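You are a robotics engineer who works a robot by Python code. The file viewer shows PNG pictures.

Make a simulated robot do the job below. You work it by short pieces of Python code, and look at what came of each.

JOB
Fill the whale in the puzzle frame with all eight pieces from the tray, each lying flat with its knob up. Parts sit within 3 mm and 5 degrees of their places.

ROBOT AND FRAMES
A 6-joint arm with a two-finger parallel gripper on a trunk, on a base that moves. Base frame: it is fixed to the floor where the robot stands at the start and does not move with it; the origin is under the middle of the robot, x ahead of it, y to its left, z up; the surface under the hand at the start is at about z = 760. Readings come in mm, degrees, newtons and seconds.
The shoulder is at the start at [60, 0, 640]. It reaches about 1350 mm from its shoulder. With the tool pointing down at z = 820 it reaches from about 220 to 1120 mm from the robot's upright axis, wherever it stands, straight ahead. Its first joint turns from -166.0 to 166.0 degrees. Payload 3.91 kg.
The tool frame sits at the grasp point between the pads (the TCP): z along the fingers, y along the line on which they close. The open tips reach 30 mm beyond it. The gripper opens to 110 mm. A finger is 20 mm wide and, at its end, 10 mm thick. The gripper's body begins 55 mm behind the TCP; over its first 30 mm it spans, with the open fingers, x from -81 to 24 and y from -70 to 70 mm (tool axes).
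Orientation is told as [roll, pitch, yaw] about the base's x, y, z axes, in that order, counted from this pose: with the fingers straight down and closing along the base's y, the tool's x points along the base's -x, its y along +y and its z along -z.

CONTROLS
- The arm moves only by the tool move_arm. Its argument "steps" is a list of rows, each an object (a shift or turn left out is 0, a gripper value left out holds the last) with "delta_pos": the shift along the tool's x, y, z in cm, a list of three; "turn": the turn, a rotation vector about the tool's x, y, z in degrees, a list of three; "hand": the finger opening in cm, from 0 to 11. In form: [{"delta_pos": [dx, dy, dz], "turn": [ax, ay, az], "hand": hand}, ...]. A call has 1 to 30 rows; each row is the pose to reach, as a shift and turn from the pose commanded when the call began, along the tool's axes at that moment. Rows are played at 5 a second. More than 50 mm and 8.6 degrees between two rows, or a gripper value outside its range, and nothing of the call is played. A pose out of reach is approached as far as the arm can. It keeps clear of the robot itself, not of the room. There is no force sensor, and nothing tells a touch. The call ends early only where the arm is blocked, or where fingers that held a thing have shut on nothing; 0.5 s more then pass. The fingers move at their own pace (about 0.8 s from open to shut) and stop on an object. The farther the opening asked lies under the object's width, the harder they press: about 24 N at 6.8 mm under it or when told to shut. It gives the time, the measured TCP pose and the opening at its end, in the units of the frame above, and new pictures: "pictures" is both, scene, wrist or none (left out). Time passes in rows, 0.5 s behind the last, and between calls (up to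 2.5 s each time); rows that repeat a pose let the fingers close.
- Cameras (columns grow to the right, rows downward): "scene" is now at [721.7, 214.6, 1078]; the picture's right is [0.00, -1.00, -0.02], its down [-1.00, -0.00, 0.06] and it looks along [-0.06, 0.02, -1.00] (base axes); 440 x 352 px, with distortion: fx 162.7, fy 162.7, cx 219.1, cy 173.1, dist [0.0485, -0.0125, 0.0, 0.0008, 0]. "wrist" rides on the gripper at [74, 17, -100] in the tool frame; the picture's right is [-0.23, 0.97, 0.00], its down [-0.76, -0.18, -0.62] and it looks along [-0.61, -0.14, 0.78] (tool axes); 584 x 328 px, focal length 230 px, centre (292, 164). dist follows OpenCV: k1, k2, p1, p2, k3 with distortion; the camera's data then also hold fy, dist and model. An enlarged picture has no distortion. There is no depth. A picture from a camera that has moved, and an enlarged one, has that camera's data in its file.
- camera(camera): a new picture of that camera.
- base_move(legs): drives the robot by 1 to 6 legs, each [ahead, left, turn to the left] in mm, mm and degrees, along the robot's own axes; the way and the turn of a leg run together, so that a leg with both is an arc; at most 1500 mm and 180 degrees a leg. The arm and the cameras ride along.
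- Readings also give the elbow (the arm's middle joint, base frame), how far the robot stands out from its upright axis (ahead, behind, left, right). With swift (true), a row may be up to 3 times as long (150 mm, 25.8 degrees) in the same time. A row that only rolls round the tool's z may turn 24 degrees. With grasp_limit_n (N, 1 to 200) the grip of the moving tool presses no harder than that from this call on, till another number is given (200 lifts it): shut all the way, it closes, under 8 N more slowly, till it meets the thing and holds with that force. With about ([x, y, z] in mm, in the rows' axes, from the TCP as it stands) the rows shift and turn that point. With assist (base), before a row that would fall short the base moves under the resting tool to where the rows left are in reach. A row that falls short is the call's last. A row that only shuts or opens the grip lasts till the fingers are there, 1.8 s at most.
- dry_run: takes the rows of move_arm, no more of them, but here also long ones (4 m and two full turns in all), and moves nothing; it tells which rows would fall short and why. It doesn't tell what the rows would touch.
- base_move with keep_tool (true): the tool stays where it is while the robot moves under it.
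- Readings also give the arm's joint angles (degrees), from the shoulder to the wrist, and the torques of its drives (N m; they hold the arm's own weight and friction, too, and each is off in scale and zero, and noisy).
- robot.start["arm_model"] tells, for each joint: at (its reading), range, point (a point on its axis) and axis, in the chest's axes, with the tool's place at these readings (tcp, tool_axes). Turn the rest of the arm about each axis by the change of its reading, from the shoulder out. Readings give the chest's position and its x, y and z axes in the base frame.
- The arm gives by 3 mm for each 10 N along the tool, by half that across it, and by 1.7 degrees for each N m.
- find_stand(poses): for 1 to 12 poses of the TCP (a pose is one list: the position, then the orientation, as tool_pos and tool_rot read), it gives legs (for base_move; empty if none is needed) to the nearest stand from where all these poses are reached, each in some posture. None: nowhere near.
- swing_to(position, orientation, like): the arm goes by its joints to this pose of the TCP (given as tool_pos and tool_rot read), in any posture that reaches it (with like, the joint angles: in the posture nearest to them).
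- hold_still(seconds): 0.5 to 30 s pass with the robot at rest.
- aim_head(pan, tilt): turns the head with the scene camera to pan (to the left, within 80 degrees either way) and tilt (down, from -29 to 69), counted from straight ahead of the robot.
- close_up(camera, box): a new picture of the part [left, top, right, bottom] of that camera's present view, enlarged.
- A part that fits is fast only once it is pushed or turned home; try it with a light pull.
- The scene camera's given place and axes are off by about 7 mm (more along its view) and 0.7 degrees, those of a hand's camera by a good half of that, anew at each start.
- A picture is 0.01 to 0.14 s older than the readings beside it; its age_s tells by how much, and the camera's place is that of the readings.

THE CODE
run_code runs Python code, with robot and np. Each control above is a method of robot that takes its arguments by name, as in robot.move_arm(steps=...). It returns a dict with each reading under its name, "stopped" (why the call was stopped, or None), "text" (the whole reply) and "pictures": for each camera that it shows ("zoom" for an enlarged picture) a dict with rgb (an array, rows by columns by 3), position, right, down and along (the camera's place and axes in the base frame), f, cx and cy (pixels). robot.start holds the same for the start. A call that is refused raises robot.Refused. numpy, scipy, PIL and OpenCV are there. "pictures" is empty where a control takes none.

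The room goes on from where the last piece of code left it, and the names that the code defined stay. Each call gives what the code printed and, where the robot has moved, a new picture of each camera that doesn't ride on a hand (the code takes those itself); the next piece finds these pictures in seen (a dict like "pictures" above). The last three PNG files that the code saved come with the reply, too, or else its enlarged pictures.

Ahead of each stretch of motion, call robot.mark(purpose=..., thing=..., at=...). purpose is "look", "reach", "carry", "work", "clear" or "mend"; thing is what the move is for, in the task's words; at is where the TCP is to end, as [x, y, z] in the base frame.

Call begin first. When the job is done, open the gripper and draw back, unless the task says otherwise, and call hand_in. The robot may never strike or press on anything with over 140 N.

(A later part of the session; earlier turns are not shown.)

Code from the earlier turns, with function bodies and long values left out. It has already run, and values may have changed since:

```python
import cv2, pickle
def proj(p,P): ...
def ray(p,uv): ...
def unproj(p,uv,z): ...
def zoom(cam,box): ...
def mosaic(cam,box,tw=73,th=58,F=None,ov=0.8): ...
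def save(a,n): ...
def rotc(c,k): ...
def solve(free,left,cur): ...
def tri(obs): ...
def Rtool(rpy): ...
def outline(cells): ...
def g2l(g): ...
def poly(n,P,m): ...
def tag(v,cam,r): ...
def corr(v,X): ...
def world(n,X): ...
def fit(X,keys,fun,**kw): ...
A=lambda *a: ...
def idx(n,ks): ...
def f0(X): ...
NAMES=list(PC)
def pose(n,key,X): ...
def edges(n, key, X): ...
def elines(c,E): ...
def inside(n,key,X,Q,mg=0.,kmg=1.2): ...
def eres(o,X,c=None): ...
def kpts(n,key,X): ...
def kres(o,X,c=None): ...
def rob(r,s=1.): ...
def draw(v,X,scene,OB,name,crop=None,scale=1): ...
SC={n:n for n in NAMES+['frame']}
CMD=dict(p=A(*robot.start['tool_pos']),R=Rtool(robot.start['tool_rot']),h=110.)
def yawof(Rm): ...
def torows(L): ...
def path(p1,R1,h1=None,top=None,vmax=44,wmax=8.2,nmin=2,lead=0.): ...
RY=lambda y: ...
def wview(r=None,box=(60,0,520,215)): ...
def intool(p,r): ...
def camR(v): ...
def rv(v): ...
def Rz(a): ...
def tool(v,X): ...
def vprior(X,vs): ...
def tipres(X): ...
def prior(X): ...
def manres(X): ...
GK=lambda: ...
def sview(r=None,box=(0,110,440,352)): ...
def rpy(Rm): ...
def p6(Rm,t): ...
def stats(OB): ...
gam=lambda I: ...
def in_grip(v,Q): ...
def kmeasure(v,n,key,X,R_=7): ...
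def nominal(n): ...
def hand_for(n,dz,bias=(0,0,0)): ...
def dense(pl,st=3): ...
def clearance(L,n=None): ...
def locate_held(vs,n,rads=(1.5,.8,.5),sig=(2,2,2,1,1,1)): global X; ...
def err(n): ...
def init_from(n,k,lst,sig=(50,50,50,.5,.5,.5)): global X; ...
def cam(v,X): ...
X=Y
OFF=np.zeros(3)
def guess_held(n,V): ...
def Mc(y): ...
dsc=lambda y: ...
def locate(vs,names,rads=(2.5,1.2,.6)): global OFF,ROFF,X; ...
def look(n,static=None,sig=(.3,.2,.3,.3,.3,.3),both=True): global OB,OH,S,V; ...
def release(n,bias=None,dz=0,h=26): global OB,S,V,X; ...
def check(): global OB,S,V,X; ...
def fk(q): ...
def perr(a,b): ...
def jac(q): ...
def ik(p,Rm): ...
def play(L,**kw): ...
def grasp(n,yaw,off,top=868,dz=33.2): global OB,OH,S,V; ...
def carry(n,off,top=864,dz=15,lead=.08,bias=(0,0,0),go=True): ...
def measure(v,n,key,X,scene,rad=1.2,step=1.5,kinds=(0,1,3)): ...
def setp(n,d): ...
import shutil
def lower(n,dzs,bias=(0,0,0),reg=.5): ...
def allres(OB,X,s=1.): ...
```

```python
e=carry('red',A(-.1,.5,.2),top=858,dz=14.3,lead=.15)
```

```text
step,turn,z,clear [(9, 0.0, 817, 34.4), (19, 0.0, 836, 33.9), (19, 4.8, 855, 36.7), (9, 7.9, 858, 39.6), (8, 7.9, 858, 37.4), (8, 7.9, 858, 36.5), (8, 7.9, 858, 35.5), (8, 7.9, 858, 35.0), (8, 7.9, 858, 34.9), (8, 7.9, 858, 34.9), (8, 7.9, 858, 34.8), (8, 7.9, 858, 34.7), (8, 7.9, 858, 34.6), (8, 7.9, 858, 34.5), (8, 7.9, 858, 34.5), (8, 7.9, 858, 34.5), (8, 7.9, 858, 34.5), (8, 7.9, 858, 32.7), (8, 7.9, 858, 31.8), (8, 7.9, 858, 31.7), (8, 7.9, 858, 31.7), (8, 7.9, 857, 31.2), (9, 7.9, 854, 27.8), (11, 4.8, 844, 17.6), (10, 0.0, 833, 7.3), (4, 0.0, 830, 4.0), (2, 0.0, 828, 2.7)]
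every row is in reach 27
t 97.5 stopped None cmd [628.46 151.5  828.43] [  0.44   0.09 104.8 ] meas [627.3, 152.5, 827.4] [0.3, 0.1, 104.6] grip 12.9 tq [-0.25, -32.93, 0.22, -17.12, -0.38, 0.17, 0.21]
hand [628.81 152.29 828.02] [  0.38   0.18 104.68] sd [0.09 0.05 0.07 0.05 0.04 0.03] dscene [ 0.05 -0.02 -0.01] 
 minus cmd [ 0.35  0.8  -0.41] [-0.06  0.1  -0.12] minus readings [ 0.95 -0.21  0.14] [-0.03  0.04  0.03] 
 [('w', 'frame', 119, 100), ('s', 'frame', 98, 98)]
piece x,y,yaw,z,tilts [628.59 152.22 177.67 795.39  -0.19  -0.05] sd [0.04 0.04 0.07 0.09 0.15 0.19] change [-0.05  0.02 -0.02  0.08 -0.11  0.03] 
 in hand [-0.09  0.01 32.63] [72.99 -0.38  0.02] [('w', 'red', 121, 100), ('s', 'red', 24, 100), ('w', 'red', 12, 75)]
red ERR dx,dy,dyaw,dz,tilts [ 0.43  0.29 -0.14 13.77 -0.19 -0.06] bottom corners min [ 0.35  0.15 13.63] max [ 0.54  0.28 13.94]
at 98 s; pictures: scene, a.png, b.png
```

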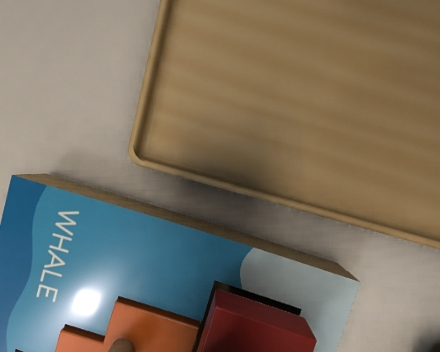

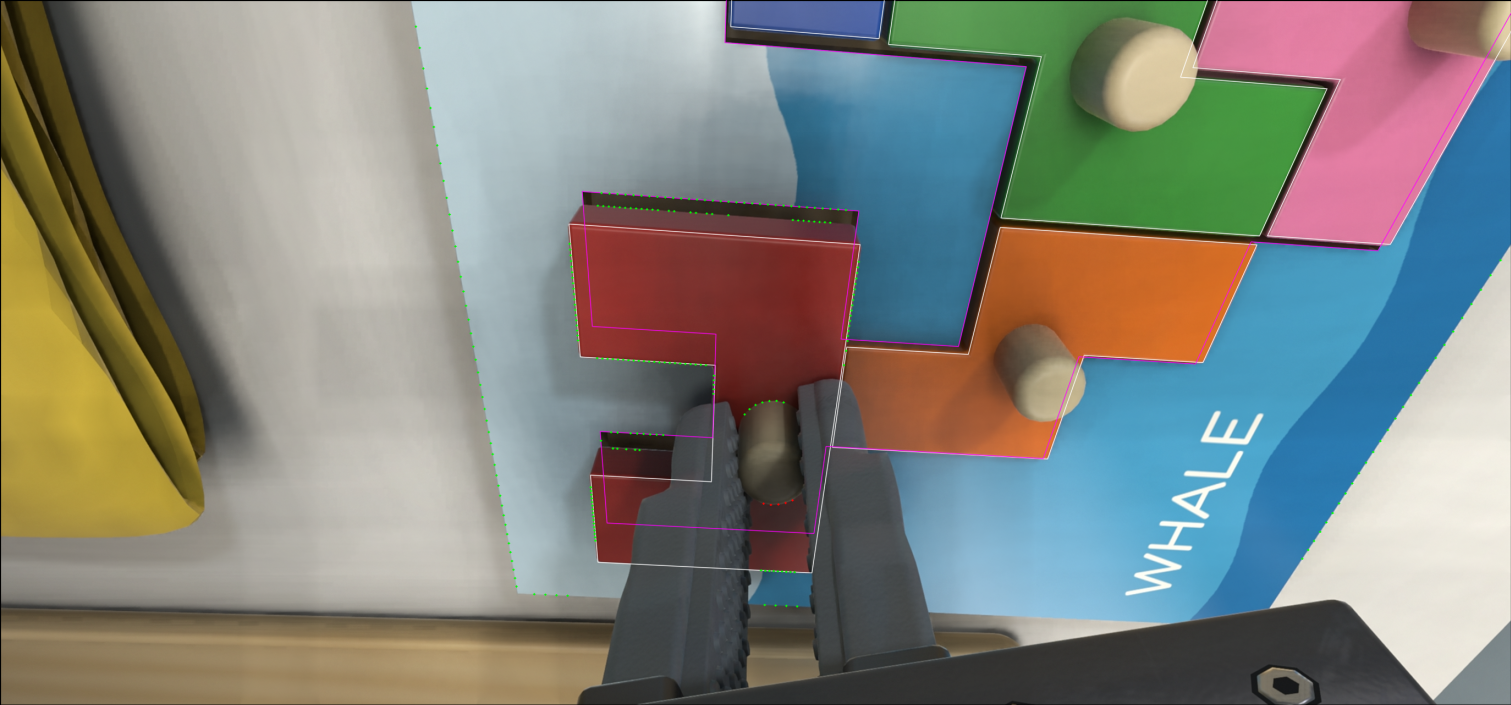

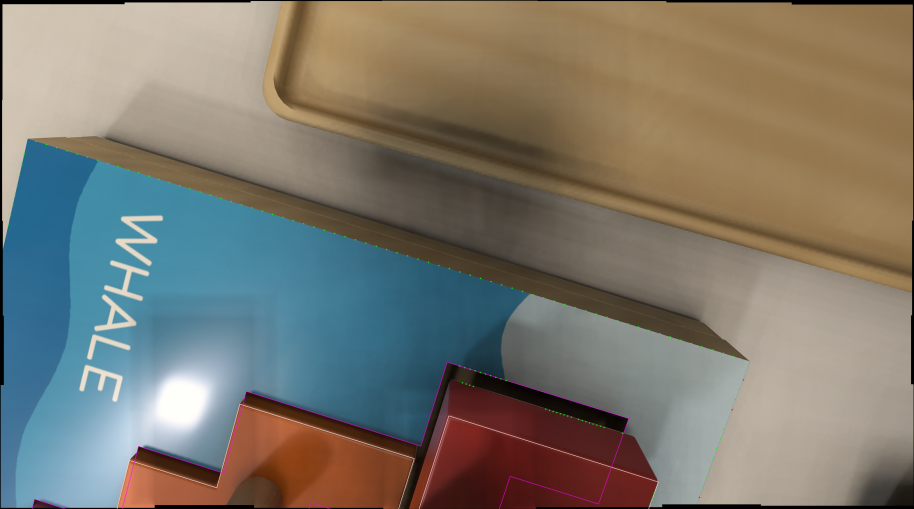

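```python
play(lower('red',[12,10,8,6,4.5],(0,0,0),reg=.5));e=look('red',both=False)
```

```text
t 99.2 stopped None cmd [628.17 151.49 819.16] [  0.44   0.09 104.87] meas [627.3, 152.1, 819.5] [0.4, 0.3, 104.7] grip 12.9 tq [-1.06, -34.2, 0.32, -17.12, -0.54, 0.19, 0.3]
hand [628.48 151.69 819.59] [  0.41   0.19 104.67] sd [0.09 0.1  0.07 0.06 0.05 0.03] dscene [-0.    0.02 -0.01] 
 minus cmd [0.31 0.21 0.43] [-0.03  0.11 -0.2 ] minus readings [ 0.59 -0.62  0.24] [-0.02  0.02 -0.01] 
 [('w', 'frame', 65, 100), ('s', 'frame', 77, 96)]
piece x,y,yaw,z,tilts [628.25 151.61 177.68 787.04  -0.24   0.06] sd [0.05 0.1  0.09 0.15 0.17 0.24] change [-0.   -0.    0.01  0.07 -0.03  0.08] 
 in hand [-0.09  0.01 32.55] [73.   -0.3   0.03] [('w', 'red', 92, 100), ('s', 'red', 3, 100), ('w', 'red', 12, 83)]
red ERR dx,dy,dyaw,dz,tilts [ 0.11 -0.34 -0.13  5.41 -0.24  0.05] bottom corners min [ 0.01 -0.48  5.21] max [ 0.18 -0.36  5.59]
at 99 s; pictures: scene, a.png
```

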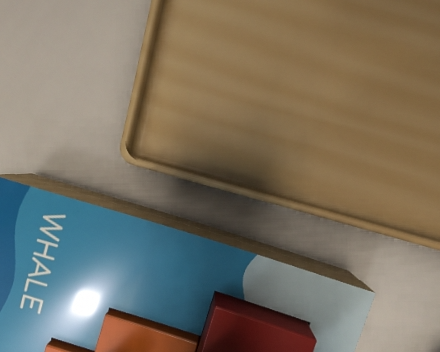

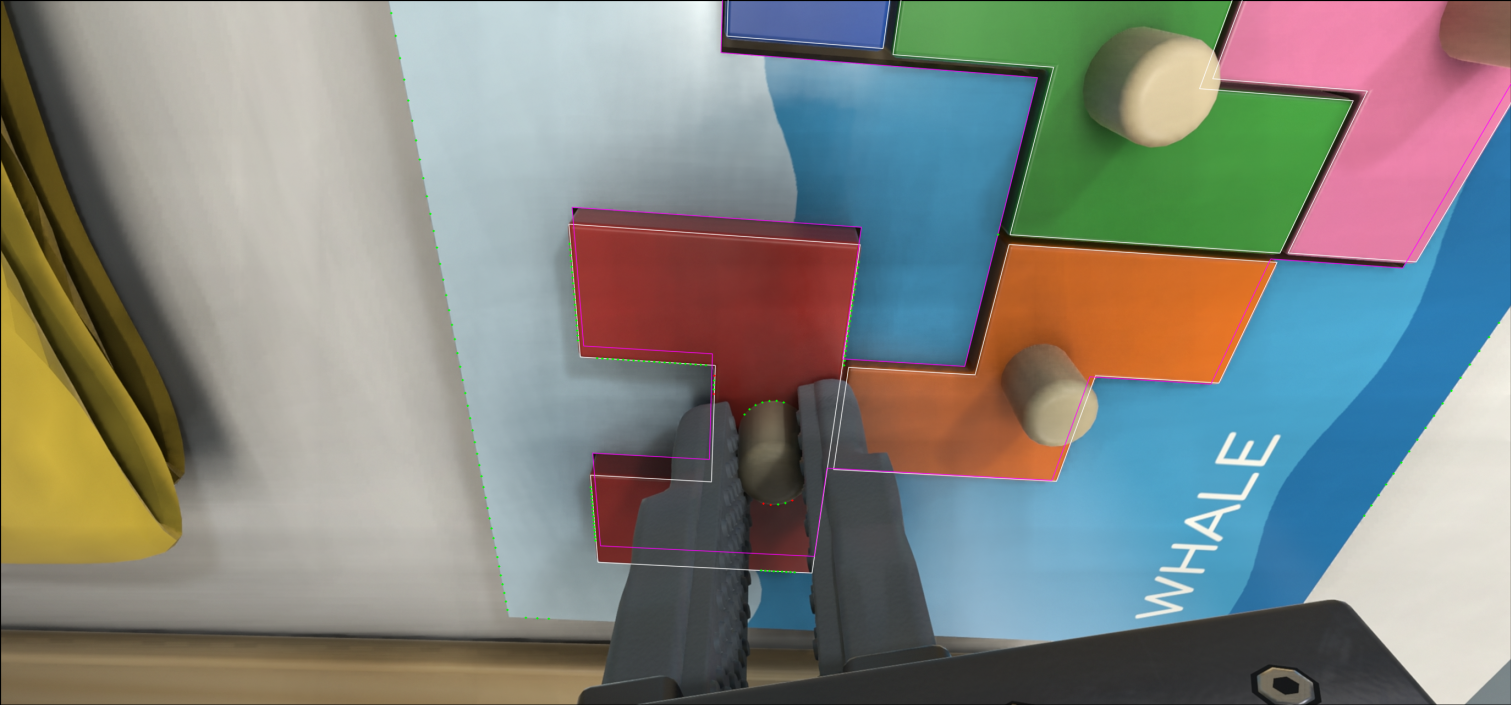

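```python
play(lower('red',[2.2,0],(.05,-.15,-.1),reg=0))
setp('red',(.05,-.2,-.1));SC['red']='p_red'
p,Rt=CMD['p'].copy(),CMD['R'].copy()
L=[(p+A(*d),Rt,h) for d,h in(((0,0,0),28),((0,0,4),28),((0,0,16),28),((0,0,38),28),((-2,-14,68),60),((-5,-42,96),60),((-8,-74,119),60),((-10,-98,134),60),((-11,-108,140),60))]
clearance(L)
robot.mark(purpose='clear',thing='red piece',at=(L[-1][0]+OFF).tolist())
play(L)
V=wview();S=sview(box=(0,0,440,352));OB=locate([V,S],['frame']);OP=[]
for m in NAMES:
    k='f_'+m;X[k]=p6(*pose(m,SC[m],X));SC[m]=k;x0=X[k].copy()
    O=[o for o in[measure(v,m,k,X,SC,rad=.6,step=1) for v in(V,S)]+[kmeasure(v,m,k,X,6) for v in(V,S)] if o]
    X,sd,r=fit(X,[k],lambda X:np.r_[(X[k]-x0)/[2,2,2,2,1,1],allres(O,X,1.5)],x_scale='jac');OP+=O
    err(m);print('   sd',sd[k],stats(O))
save(cv2.resize(S['rgb'][400:1800,600:2000],None,fx=.8,fy=.8,interpolation=cv2.INTER_AREA),'a.png')
```

```text
t 100.5 stopped None cmd [628.13 151.73 813.75] [  0.44   0.09 104.9 ] meas [627.4, 152.7, 814.1] [0.2, 0.1, 104.7] grip 12.9 tq [-0.94, -32.13, 0.47, -15.66, -0.29, 0.23, 0.16]
step,turn,z,clear [(0, 0.0, 814, 1.6), (4, 0.0, 818, 2.5), (12, 0.0, 830, 6.8), (22, 0.0, 852, 9.7), (33, 0.0, 882, 30.4), (40, 0.0, 910, 59.8), (40, 0.0, 933, 86.0), (28, 0.0, 948, 106.8), (12, 0.0, 954, 119.6)]
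t 103.1 stopped None cmd [617.13  43.73 953.75] [  0.44   0.09 104.9 ] meas [616.8, 44.4, 952.5] [0.3, 0.0, 104.7] grip 59.5 tq [-0.13, -27.69, 0.38, -18.66, -0.53, 0.31, 0.28]
hand [617.    44.57 953.24] [  0.35   0.01 104.69] sd [0.15 0.15 0.08 0.03 0.04 0.02] dscene [0.04 0.01 0.02] 
 minus cmd [-0.13  0.84 -0.5 ] [-0.09 -0.08 -0.21] minus readings [ 0.46 -0.08 -0.15] [-0.01 -0.02  0.01] 
 [('w', 'frame', 164, 100), ('s', 'frame', 326, 100)]
orange ERR dx,dy,dyaw,dz,tilts [-0.68 -0.5  -0.05  0.15 -0.05 -0.09] bottom corners min [-0.68 -0.54  0.09] max [-0.64 -0.48  0.21]
   sd [0.07 0.1  0.21 0.23 0.42 0.29] [('w', 'orange', 88, 100), ('s', 'orange', 64, 100), ('w', 'orange', 40, 97), ('s', 'orange', 31, 87)]
teal ERR dx,dy,dyaw,dz,tilts [-0.03  0.39  0.16  1.49  0.1  -0.25] bottom corners min [-0.09  0.23  1.19] max [0.06 0.52 1.72]
   sd [0.07 0.33 0.23 0.4  0.51 0.3 ] [('w', 'teal', 10, 100), ('s', 'teal', 131, 93), ('s', 'teal', 40, 70)]
yellow ERR dx,dy,dyaw,dz,tilts [ 0.61 -1.37 -0.03  0.05  0.06 -0.12] bottom corners min [ 0.63 -1.38 -0.07] max [ 0.64 -1.33  0.17]
   sd [0.05 0.11 0.33 0.2  0.54 0.29] [('w', 'yellow', 19, 100), ('s', 'yellow', 60, 100), ('w', 'yellow', 39, 87), ('s', 'yellow', 40, 97)]
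green ERR dx,dy,dyaw,dz,tilts [-0.21 -0.64  0.33  0.22 -0.   -0.59] bottom corners min [-0.24 -0.87 -0.18] max [ 0.06 -0.42  0.62]
   sd [0.11 0.06 0.15 0.12 0.34 0.33] [('w', 'green', 35, 100), ('s', 'green', 60, 100), ('w', 'green', 39, 97), ('s', 'green', 37, 91)]
pink ERR dx,dy,dyaw,dz,tilts [-0.63 -0.84 -0.14 -0.02 -0.08 -0.03] bottom corners min [-0.72 -0.95 -0.08] max [-0.53 -0.83  0.04]
   sd [0.07 0.07 0.13 0.15 0.24 0.35] [('w', 'pink', 64, 100), ('s', 'pink', 93, 100), ('w', 'pink', 40, 97), ('s', 'pink', 39, 89)]
purple ERR dx,dy,dyaw,dz,tilts [-0.6  -0.68 -0.05  0.07 -0.22 -0.04] bottom corners min [-0.6  -0.76 -0.11] max [-0.55 -0.69  0.15]
   sd [0.08 0.08 0.2  0.2  0.32 0.24] [('w', 'purple', 45, 100), ('s', 'purple', 67, 100), ('w', 'purple', 40, 100), ('s', 'purple', 40, 97)]
red ERR dx,dy,dyaw,dz,tilts [-0.21 -0.02 -0.15  0.74 -0.37  0.09] bottom corners min [-0.33 -0.2   0.43] max [-0.13 -0.06  1.01]
   sd [0.05 0.06 0.11 0.14 0.19 0.29] [('w', 'red', 150, 84), ('s', 'red', 152, 90), ('w', 'red', 40, 100), ('s', 'red', 36, 58)]
blue ERR dx,dy,dyaw,dz,tilts [ 0.1  -1.41 -0.07  0.29 -0.17 -0.21] bottom corners min [ 0.13 -1.49  0.02] max [ 0.19 -1.37  0.47]
   sd [0.05 0.08 0.14 0.16 0.4  0.22] [('w', 'blue', 30, 96), ('s', 'blue', 69, 100), ('w', 'blue', 39, 97), ('s', 'blue', 39, 97)]
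at 103 s; pictures: scene, a.png
```

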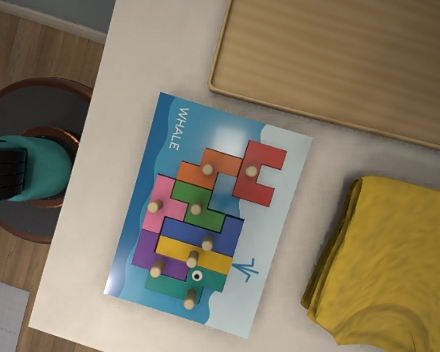

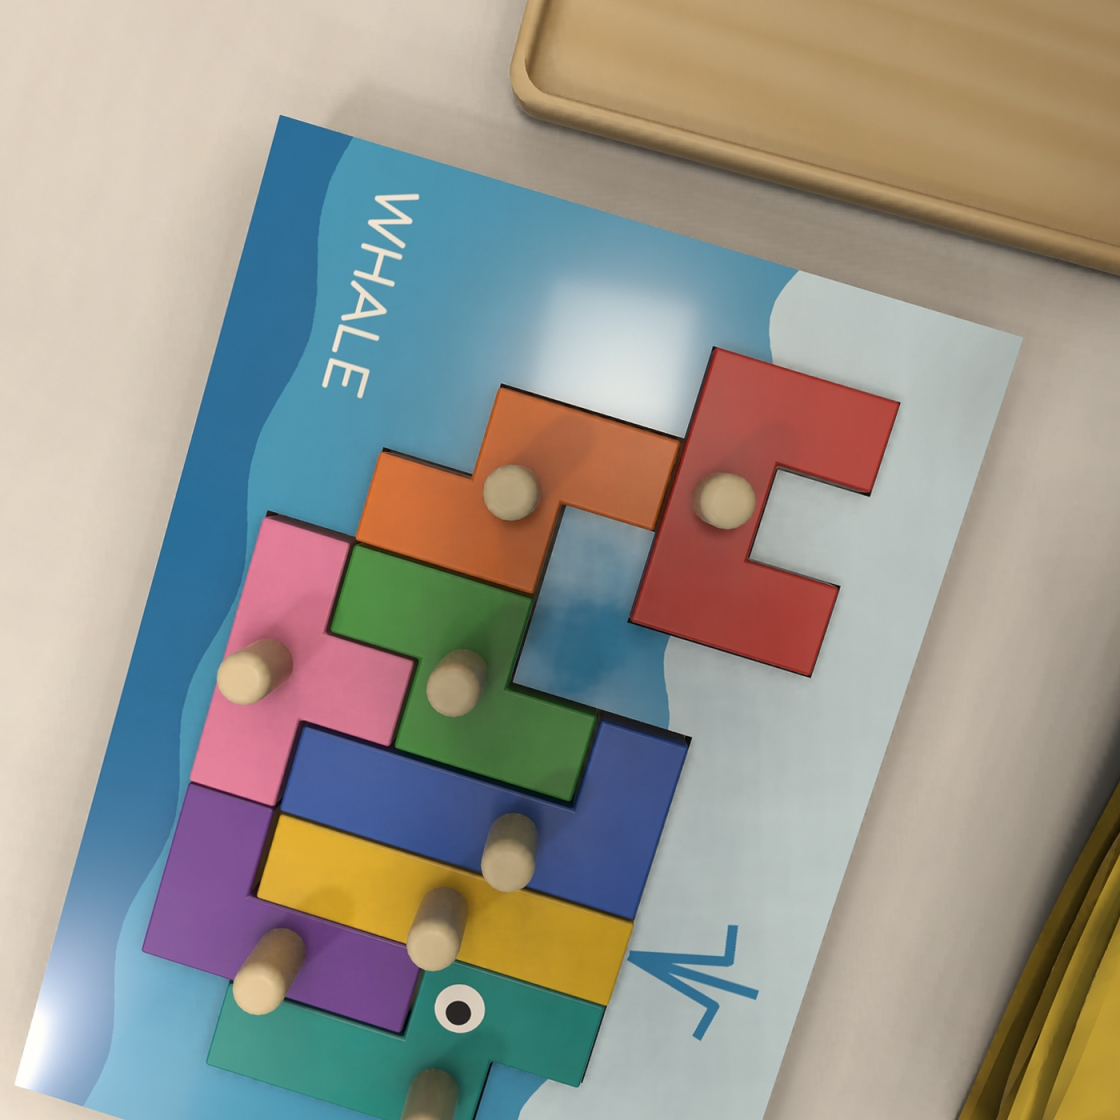

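Request:
hand_in()

```text
Handed in.
```

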